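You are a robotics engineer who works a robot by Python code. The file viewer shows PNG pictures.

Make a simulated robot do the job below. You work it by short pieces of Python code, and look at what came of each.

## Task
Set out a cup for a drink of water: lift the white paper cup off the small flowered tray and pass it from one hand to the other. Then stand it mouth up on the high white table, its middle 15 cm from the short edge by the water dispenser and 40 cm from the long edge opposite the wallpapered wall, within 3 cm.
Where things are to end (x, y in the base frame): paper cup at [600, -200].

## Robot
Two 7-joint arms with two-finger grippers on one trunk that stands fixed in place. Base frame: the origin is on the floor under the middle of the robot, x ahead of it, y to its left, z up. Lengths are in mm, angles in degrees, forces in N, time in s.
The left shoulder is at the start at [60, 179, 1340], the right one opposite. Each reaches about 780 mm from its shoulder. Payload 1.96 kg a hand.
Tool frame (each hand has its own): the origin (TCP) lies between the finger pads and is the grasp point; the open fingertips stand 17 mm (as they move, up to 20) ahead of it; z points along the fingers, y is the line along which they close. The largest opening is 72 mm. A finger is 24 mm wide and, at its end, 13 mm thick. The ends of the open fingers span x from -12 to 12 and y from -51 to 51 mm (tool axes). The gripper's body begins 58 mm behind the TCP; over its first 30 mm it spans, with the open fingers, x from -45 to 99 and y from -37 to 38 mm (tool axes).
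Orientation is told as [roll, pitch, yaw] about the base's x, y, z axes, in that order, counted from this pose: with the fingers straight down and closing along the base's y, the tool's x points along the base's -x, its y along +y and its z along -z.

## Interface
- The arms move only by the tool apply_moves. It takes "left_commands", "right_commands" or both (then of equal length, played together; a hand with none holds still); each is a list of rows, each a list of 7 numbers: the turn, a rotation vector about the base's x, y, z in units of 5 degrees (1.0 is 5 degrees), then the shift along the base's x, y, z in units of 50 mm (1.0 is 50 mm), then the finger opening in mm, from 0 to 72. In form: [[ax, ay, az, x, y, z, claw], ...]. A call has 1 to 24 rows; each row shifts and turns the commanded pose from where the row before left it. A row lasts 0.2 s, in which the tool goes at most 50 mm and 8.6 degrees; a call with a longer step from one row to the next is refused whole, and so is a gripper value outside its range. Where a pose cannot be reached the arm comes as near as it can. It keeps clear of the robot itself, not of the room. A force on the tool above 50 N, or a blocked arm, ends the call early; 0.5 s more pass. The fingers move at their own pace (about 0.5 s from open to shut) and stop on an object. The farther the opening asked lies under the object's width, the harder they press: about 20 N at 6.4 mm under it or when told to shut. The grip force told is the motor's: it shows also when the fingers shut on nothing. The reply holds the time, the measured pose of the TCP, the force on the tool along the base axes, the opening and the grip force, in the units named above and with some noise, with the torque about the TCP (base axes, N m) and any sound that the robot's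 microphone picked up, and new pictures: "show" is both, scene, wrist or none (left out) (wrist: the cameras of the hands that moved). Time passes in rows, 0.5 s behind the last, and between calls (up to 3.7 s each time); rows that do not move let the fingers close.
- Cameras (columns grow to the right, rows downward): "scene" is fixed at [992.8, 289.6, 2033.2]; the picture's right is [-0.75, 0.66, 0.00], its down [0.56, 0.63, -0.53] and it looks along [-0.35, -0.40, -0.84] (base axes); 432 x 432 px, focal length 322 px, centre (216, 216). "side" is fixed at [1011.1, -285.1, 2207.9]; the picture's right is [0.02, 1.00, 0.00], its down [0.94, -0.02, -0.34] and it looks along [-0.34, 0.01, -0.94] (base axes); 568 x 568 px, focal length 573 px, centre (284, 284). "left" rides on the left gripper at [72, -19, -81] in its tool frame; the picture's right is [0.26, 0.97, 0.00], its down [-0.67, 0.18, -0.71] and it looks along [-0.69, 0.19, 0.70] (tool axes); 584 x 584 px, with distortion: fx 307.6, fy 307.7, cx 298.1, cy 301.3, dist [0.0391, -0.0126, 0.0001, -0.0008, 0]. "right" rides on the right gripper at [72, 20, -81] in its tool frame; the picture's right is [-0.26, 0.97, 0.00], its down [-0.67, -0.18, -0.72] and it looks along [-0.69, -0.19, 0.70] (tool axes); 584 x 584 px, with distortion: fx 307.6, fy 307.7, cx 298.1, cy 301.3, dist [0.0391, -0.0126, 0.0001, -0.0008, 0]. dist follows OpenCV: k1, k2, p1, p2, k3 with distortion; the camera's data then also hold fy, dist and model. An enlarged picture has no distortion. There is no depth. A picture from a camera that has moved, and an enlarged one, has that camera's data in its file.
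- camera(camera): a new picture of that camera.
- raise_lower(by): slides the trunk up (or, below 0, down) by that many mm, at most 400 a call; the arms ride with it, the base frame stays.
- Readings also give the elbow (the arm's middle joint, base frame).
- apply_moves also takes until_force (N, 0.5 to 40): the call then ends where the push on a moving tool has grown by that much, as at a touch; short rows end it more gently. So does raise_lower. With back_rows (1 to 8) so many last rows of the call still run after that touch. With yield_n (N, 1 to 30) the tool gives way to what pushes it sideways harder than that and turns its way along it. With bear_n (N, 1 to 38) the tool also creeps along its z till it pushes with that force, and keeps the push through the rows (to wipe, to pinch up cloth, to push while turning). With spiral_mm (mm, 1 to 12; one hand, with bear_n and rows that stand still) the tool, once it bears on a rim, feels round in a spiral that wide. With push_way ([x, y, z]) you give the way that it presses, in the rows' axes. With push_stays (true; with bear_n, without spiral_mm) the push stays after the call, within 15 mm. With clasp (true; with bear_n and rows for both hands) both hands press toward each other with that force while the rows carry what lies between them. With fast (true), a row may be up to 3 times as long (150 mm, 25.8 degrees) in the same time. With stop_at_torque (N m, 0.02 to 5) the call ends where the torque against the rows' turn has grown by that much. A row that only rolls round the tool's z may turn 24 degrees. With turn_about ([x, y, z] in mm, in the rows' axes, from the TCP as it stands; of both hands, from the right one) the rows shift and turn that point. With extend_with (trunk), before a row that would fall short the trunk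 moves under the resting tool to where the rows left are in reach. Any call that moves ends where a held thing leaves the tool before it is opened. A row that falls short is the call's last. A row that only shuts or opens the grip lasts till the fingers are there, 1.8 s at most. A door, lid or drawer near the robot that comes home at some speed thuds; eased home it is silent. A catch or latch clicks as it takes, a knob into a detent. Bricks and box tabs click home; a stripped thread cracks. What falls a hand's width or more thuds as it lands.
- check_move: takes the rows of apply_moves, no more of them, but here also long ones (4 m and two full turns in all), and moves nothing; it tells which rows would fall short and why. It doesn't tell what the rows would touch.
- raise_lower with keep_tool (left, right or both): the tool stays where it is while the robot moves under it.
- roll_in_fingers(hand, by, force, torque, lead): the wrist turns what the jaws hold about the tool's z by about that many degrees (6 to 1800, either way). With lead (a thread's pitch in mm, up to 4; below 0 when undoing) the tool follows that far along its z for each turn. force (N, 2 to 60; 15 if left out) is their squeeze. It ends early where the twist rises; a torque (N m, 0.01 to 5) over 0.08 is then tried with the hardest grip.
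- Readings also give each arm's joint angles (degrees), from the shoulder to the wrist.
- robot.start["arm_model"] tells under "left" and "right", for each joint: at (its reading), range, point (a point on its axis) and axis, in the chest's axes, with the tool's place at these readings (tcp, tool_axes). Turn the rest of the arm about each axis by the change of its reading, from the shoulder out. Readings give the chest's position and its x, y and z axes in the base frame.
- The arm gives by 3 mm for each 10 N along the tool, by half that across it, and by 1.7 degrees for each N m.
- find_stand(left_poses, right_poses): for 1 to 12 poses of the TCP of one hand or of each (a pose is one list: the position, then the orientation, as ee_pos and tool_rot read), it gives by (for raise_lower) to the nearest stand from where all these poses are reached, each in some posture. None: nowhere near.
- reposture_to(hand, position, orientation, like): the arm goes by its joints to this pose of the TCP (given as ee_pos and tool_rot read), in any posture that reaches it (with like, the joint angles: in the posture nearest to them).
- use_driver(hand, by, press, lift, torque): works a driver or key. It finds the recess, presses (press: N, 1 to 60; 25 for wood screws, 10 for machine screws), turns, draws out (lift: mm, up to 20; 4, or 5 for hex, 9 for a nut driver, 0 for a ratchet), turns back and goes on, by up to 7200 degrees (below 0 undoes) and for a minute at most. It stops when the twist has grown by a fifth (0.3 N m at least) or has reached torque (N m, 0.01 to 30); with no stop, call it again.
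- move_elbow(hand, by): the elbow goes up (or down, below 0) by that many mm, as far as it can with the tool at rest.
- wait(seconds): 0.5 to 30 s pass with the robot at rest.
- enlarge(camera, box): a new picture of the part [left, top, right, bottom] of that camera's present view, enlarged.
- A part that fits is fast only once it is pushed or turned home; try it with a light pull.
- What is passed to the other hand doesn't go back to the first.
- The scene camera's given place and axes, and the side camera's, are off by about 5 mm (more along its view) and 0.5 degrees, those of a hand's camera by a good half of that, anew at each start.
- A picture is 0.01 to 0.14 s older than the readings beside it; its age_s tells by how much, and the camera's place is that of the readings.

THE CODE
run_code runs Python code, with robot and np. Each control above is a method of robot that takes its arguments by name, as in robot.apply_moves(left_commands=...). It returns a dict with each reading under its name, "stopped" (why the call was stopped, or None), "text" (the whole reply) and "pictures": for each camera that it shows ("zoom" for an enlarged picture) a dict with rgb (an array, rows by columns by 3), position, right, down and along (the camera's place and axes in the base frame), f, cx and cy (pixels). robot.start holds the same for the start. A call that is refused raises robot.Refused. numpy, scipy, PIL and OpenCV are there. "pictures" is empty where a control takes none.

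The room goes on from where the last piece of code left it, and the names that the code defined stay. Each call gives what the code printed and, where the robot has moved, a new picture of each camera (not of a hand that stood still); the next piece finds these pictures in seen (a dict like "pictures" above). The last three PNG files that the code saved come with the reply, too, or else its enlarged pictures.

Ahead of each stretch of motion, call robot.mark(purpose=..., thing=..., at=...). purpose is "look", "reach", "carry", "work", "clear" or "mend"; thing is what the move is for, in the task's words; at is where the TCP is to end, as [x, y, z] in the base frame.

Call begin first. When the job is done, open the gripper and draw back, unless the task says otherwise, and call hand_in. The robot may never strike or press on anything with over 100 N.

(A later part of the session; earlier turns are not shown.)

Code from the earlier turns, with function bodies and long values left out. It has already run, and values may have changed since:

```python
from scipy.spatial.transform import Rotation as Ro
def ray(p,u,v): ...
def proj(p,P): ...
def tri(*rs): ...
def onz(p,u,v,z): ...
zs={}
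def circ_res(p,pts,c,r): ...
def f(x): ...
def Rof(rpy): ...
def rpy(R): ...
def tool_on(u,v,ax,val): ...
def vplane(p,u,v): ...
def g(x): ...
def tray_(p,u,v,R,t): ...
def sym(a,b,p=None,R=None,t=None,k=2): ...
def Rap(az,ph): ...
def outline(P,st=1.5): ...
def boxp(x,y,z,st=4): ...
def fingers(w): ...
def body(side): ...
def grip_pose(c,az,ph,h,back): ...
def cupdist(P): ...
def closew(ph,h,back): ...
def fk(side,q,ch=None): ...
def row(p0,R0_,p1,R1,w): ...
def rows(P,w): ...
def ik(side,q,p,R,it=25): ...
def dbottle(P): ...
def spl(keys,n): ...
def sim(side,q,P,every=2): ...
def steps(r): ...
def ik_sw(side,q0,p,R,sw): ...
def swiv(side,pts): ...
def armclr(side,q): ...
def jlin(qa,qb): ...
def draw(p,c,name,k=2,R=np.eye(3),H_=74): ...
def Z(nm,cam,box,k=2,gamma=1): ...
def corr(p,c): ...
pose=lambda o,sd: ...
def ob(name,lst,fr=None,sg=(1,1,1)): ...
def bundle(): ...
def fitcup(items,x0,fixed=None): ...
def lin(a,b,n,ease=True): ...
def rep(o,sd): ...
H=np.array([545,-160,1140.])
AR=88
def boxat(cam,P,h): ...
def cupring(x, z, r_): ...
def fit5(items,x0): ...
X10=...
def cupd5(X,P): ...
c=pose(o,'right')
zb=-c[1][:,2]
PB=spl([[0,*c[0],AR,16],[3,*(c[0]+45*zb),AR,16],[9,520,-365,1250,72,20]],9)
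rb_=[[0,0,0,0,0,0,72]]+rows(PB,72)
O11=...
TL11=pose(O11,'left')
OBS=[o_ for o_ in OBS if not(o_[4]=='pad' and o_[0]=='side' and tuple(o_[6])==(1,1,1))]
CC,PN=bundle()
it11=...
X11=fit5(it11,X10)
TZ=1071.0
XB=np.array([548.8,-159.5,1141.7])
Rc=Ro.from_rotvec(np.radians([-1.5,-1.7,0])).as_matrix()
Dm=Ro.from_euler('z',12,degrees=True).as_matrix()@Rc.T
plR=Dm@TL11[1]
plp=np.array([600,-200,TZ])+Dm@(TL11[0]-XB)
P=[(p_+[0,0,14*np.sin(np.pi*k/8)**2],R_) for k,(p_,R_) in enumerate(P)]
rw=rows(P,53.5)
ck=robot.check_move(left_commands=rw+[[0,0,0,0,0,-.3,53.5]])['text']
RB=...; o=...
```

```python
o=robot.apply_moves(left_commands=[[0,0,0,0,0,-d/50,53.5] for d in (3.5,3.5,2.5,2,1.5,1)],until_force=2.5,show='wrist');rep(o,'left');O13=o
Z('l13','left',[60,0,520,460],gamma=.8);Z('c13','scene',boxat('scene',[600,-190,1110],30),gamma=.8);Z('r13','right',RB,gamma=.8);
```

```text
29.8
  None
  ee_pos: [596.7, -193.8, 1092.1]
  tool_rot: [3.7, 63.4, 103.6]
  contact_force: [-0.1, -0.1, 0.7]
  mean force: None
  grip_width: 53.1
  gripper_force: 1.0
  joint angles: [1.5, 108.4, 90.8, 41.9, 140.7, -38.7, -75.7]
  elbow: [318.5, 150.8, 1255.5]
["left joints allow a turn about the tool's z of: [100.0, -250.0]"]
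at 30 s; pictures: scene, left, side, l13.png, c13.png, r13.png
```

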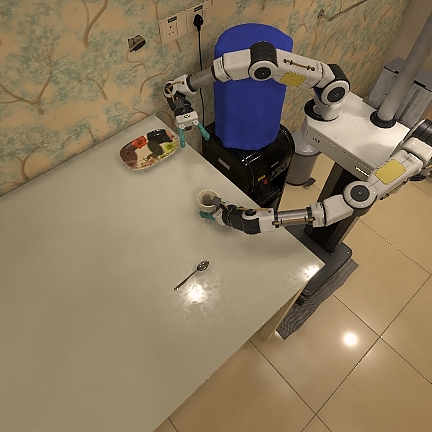

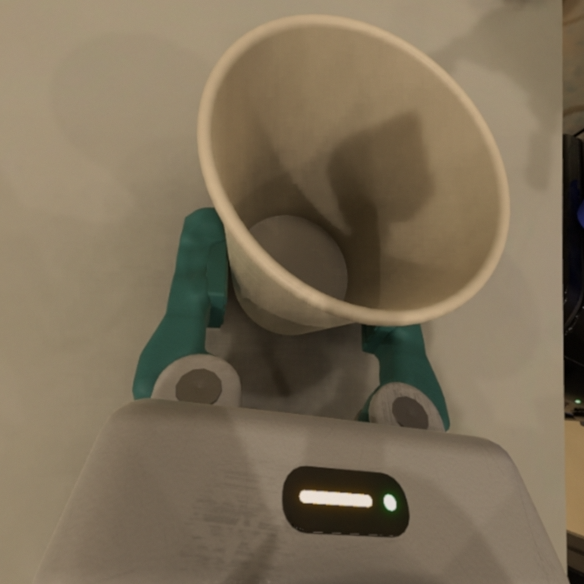

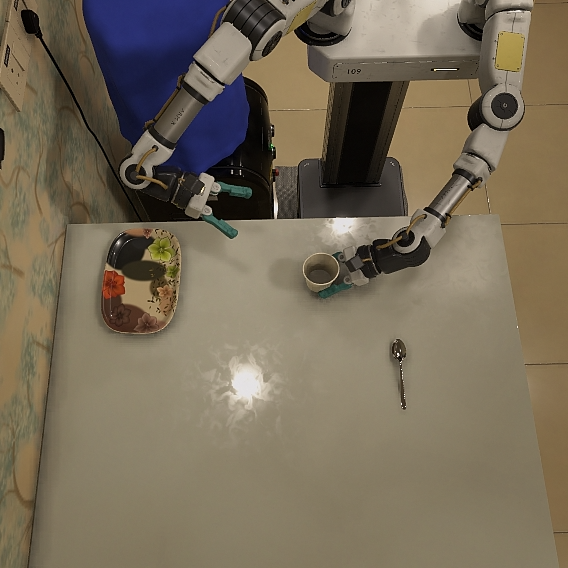

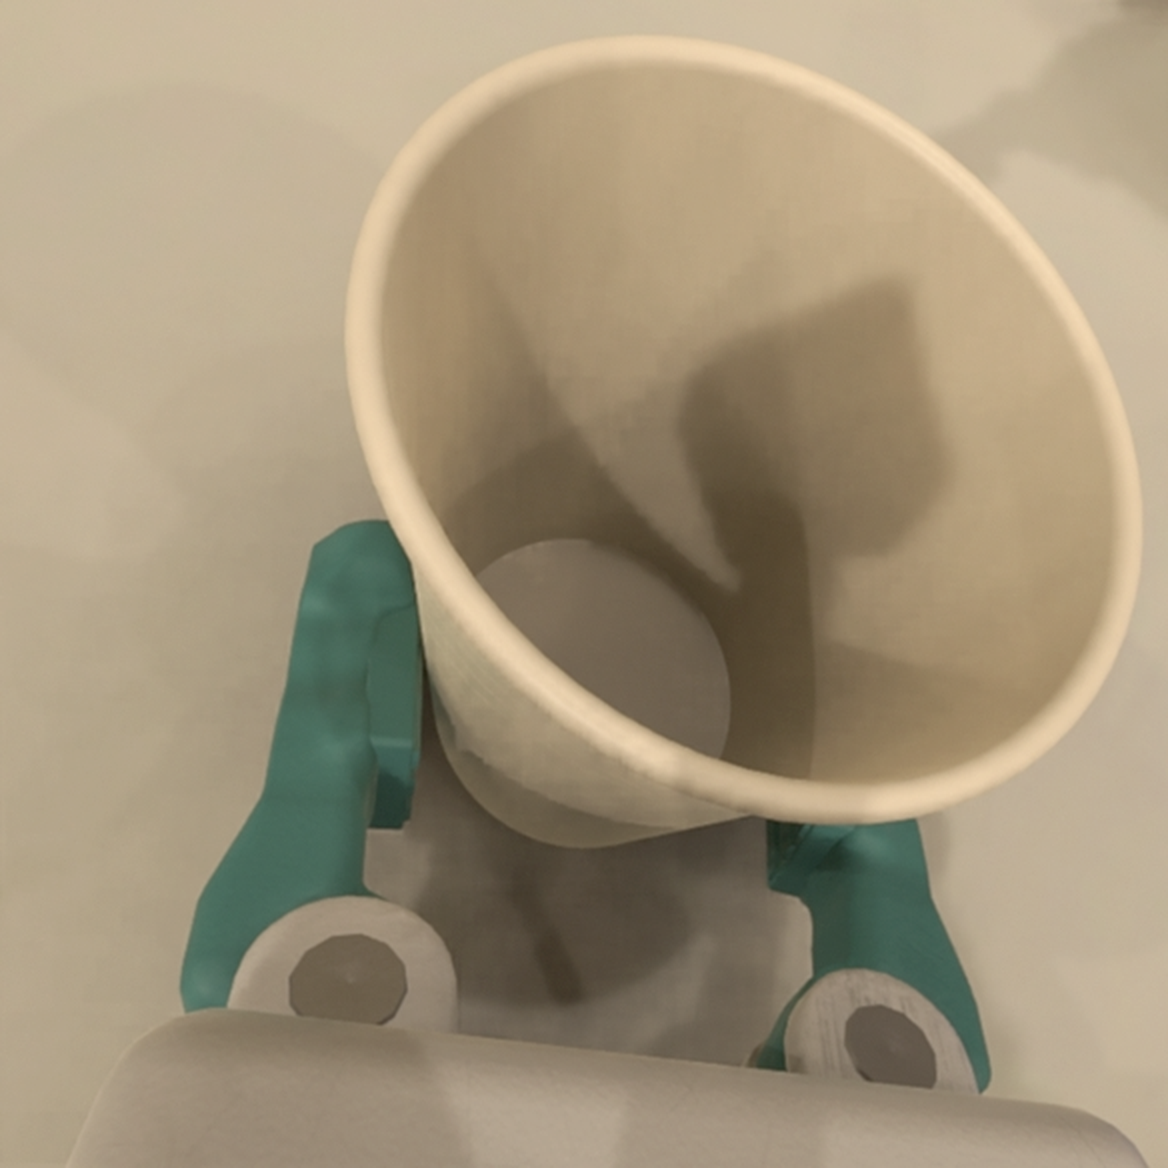

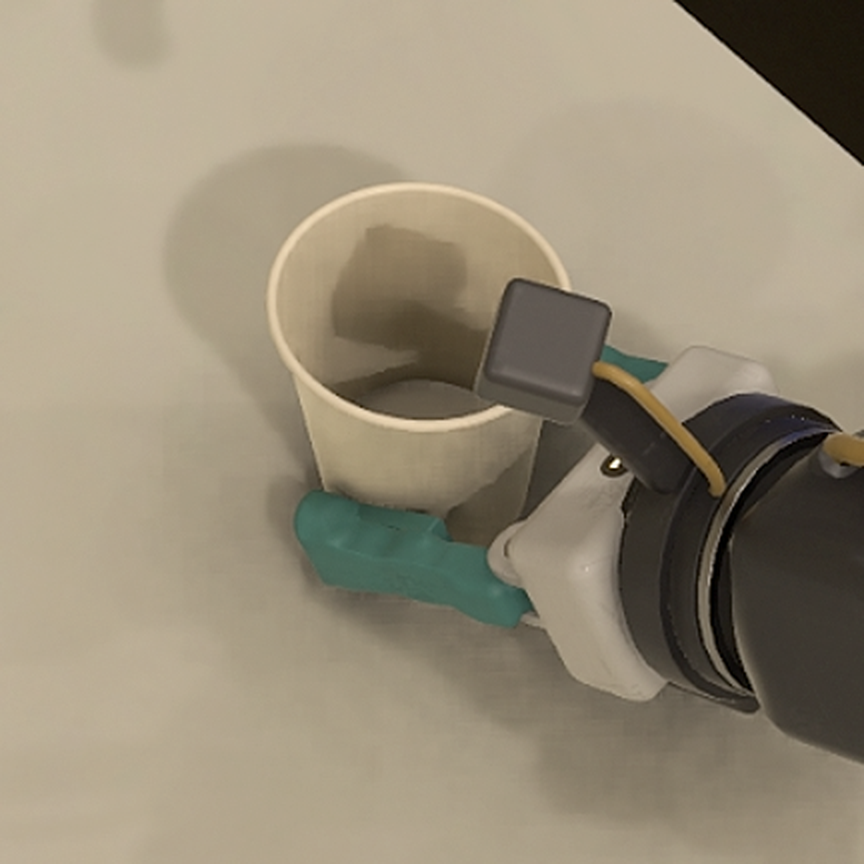

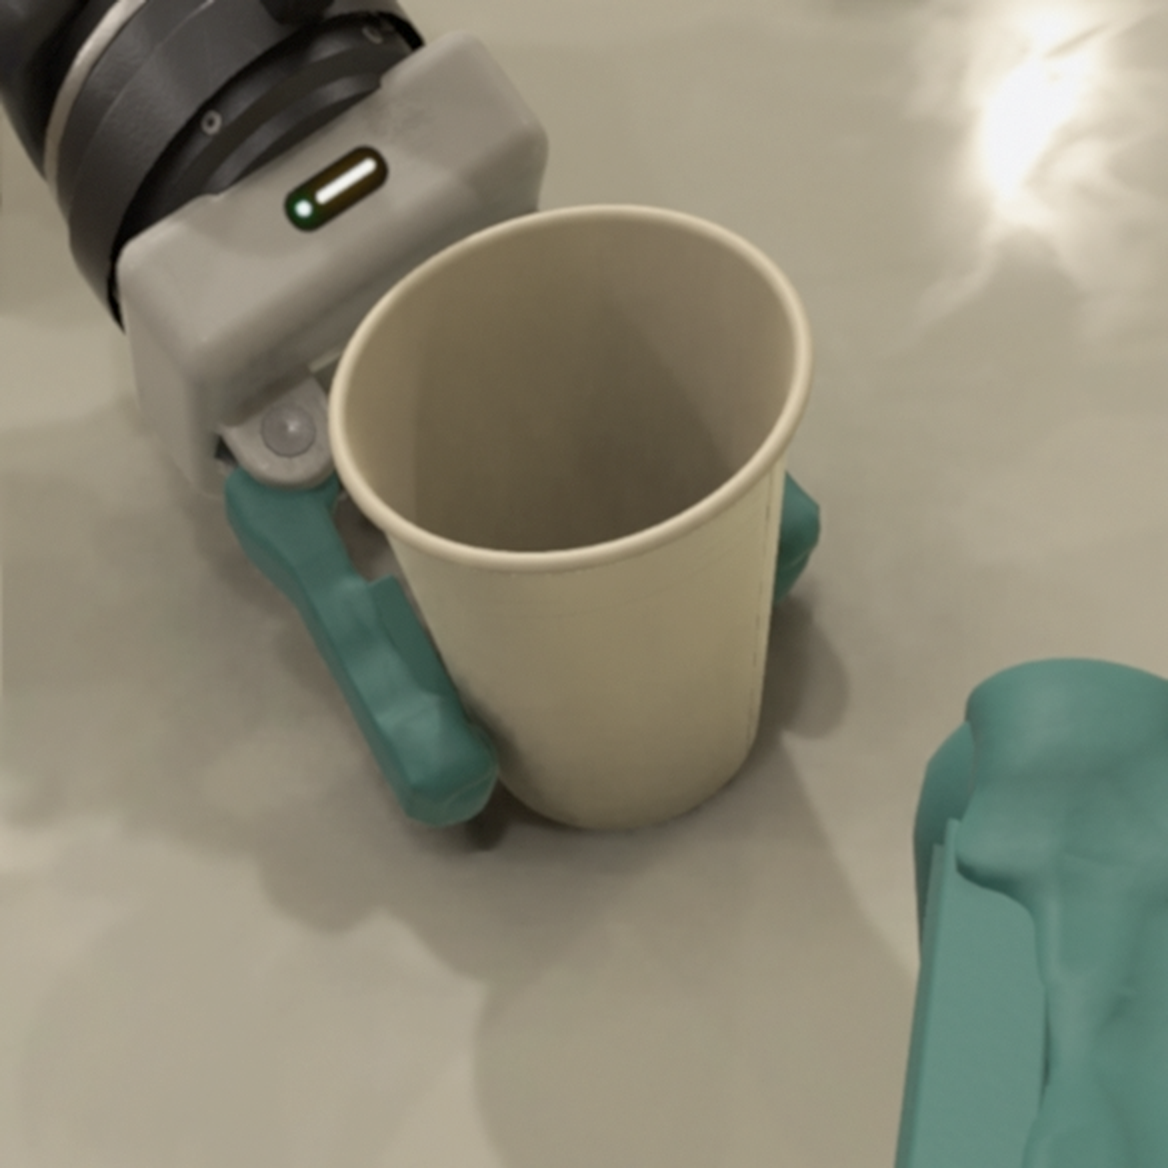

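```python
c=pose(o,'left');hb=-c[1][:,2].copy();hb[2]=0;hb/=np.linalg.norm(hb)
P=[(c[0]+hb*a+[0,0,b],c[1]) for a,b in [(0,0),(8,2),(24,6),(46,13),(72,26),(98,46),(118,68),(130,85),(134,92)]]
print([round(float(cupdist(np.vstack([fingers(72),body('left')])@R_.T+p_-[600,-201,1071]).min()),1) for p_,R_ in P])
rw=[[0,0,0,0,0,0,72]]+rows(P,72);ck=robot.check_move(left_commands=rw)['text'];print(ck)
if 'every row' in ck:
    robot.mark(purpose='clear',thing='white paper cup',at=[float(x) for x in P[-1][0].round()])
    o=robot.apply_moves(left_commands=rw,show='wrist');rep(o,'left')
    Z('s14','side',boxat('side',[600,-200,1110],45),gamma=.8);Z('c14','scene',boxat('scene',[600,-200,1110],30),gamma=.8);Z('r14','right',RB,gamma=.8);
```

```text
[4.7, 7.4, 11.2, 22.0, 40.6, 58.7, 78.8, 94.4, 100.5]
every row is in reach
32.4
  None
  ee_pos: [573.3, -60.9, 1185.4]
  tool_rot: [3.7, 63.3, 103.8]
  contact_force: [-0.1, 1.2, 0.3]
  mean force: None
  grip_width: 72.2
  gripper_force: 0.1
  joint angles: [34.7, 96.1, 84.8, 79.6, 139.3, -39.0, -63.0]
  elbow: [300.8, 300.9, 1305.7]
["left joints allow a turn about the tool's z of: [120.0, -250.0]"]
at 32 s; pictures: scene, left, side, s14.png, c14.png, r14.png
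```

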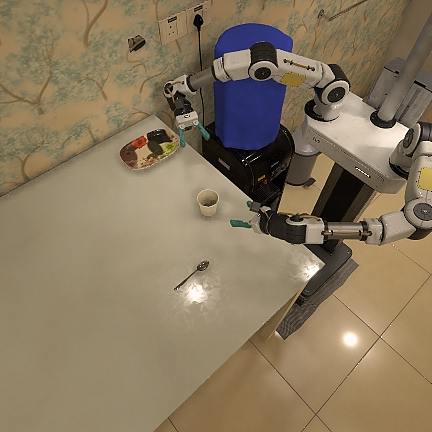

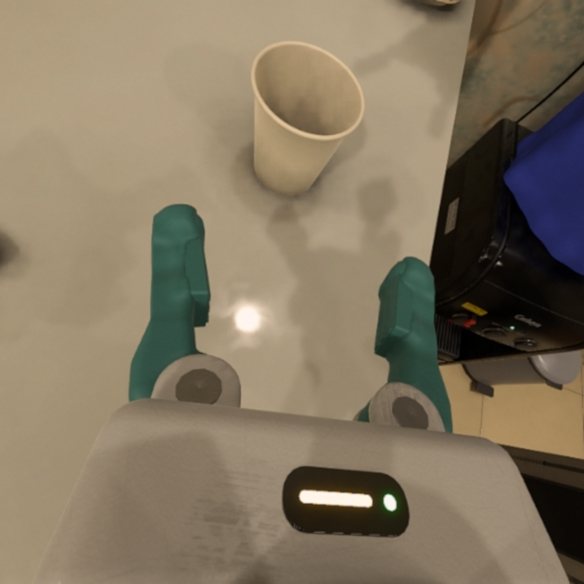

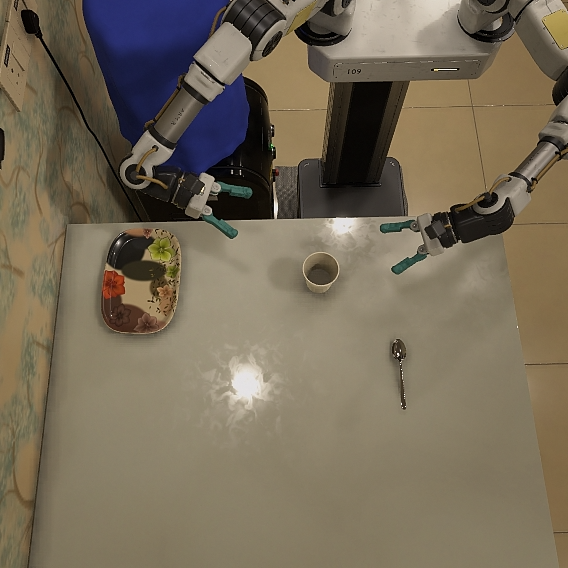

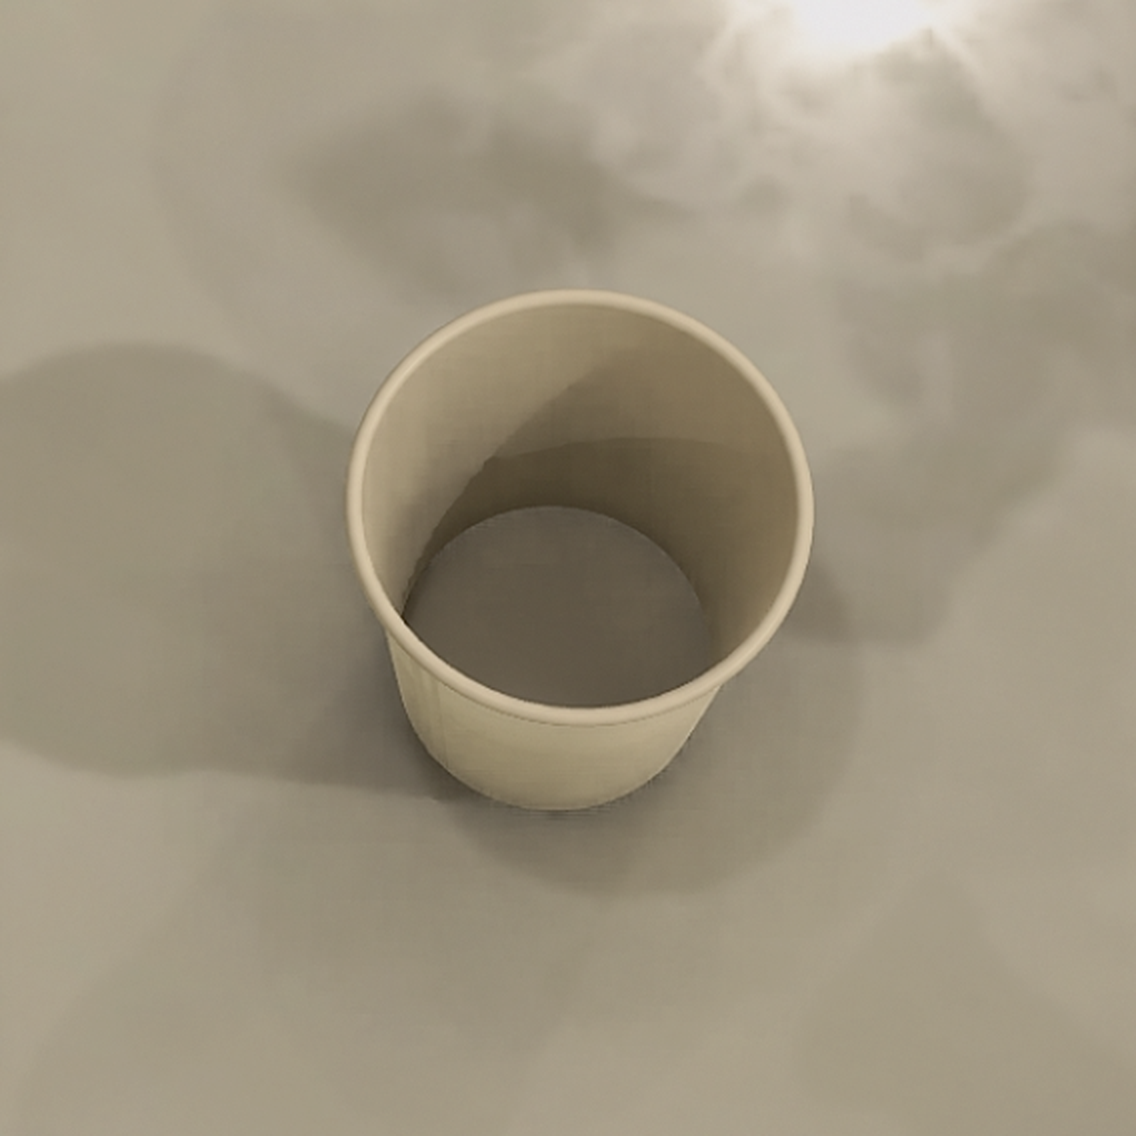

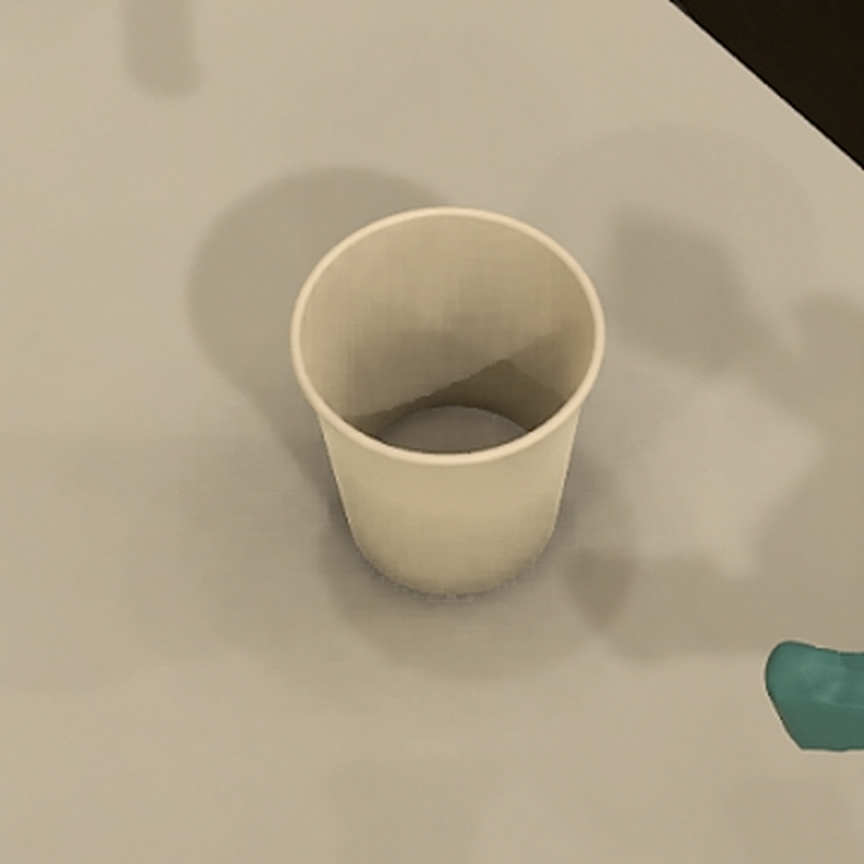

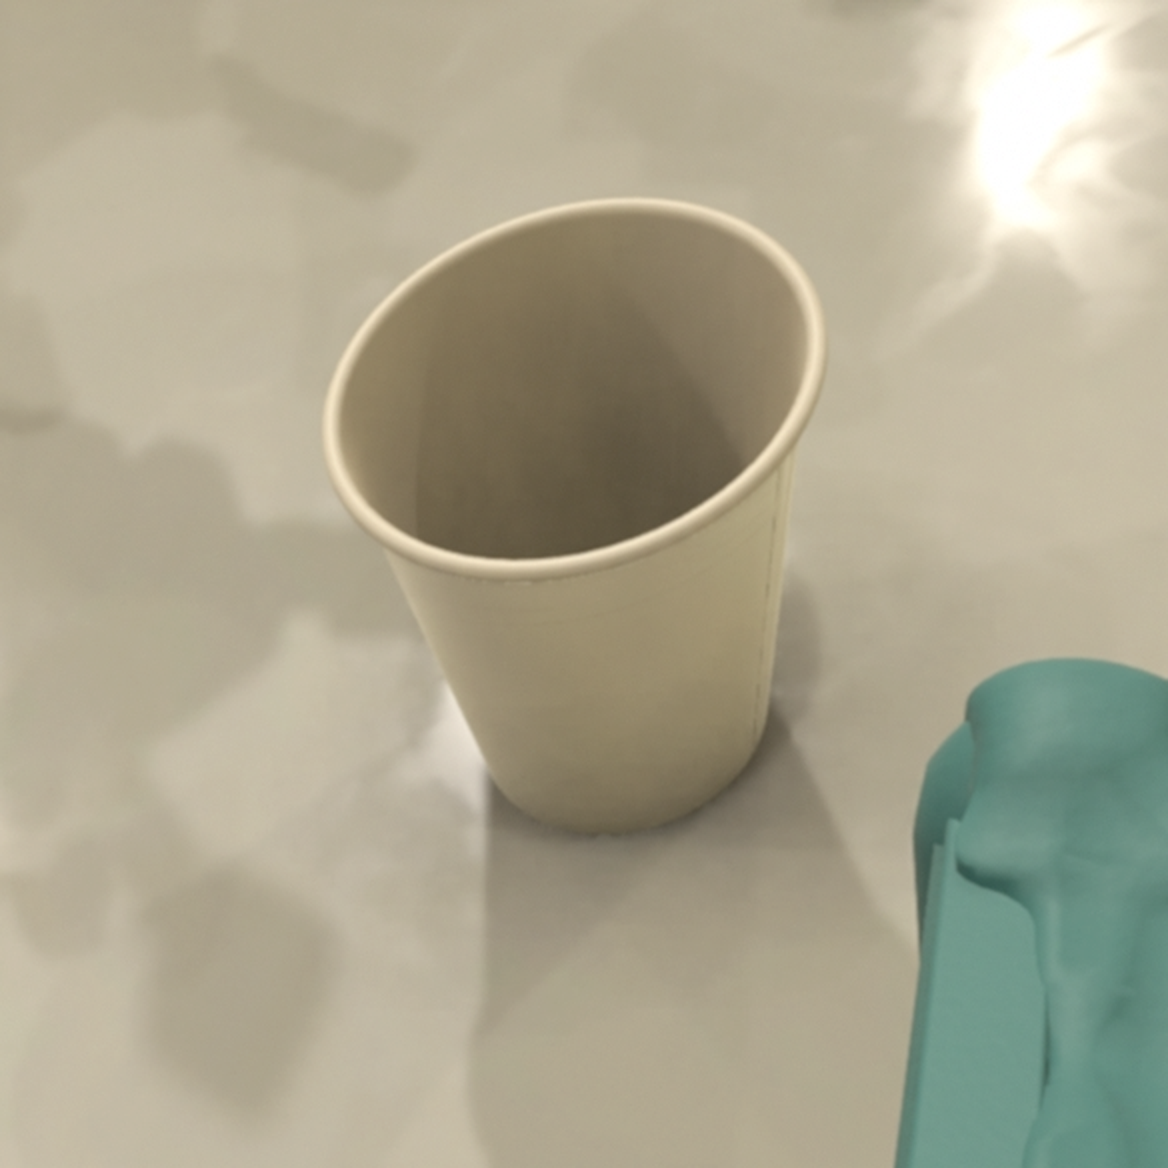

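```python
SQ=10
X=fit5([('side',zs['s14'],[(575,289),(460,318),(378,392),(346,505),(385,625),(585,725),(722,685),(792,600),(814,515),(770,385),(690,316)],[(425,748),(480,793),(555,810),(625,795),(675,755)]),
('scene',zs['c14'],[(450,207),(350,235),(291,335),(320,412),(445,466),(580,405),(605,333),(550,238)],[(375,568),(450,597),(525,568)]),
('right',zs['r14'],[(635,197),(500,225),(385,295),(322,430),(380,545),(510,579),(660,546),(780,462),(827,345),(775,240)],[(520,808),(600,834),(690,812),(750,760)])],[600,-200,1071,0,0,0,.5])
q=corr(seen['side'],CC['side'])
def dl(a,b):
    A,B=onz(q,*a,1071)[:2],onz(q,*b,1071)[:2];t=(B-A)/np.linalg.norm(B-A);v=X[:2]-A;return abs(t[0]*v[1]-t[1]*v[0])
print('short edge',dl((67,224.5),(499,214.3)),'long edge',dl((499,214.3),(558,560)))
```

```text
[ 599.9 -203.8 1072.3   -0.1   -0.     0.2    1. ] res 0.7
short edge 149.37482145137247 long edge 404.3890886467813
at 32 s; pictures: none, as the robot has not moved
```

Request:
hand_in()

```text
Handed in.
```

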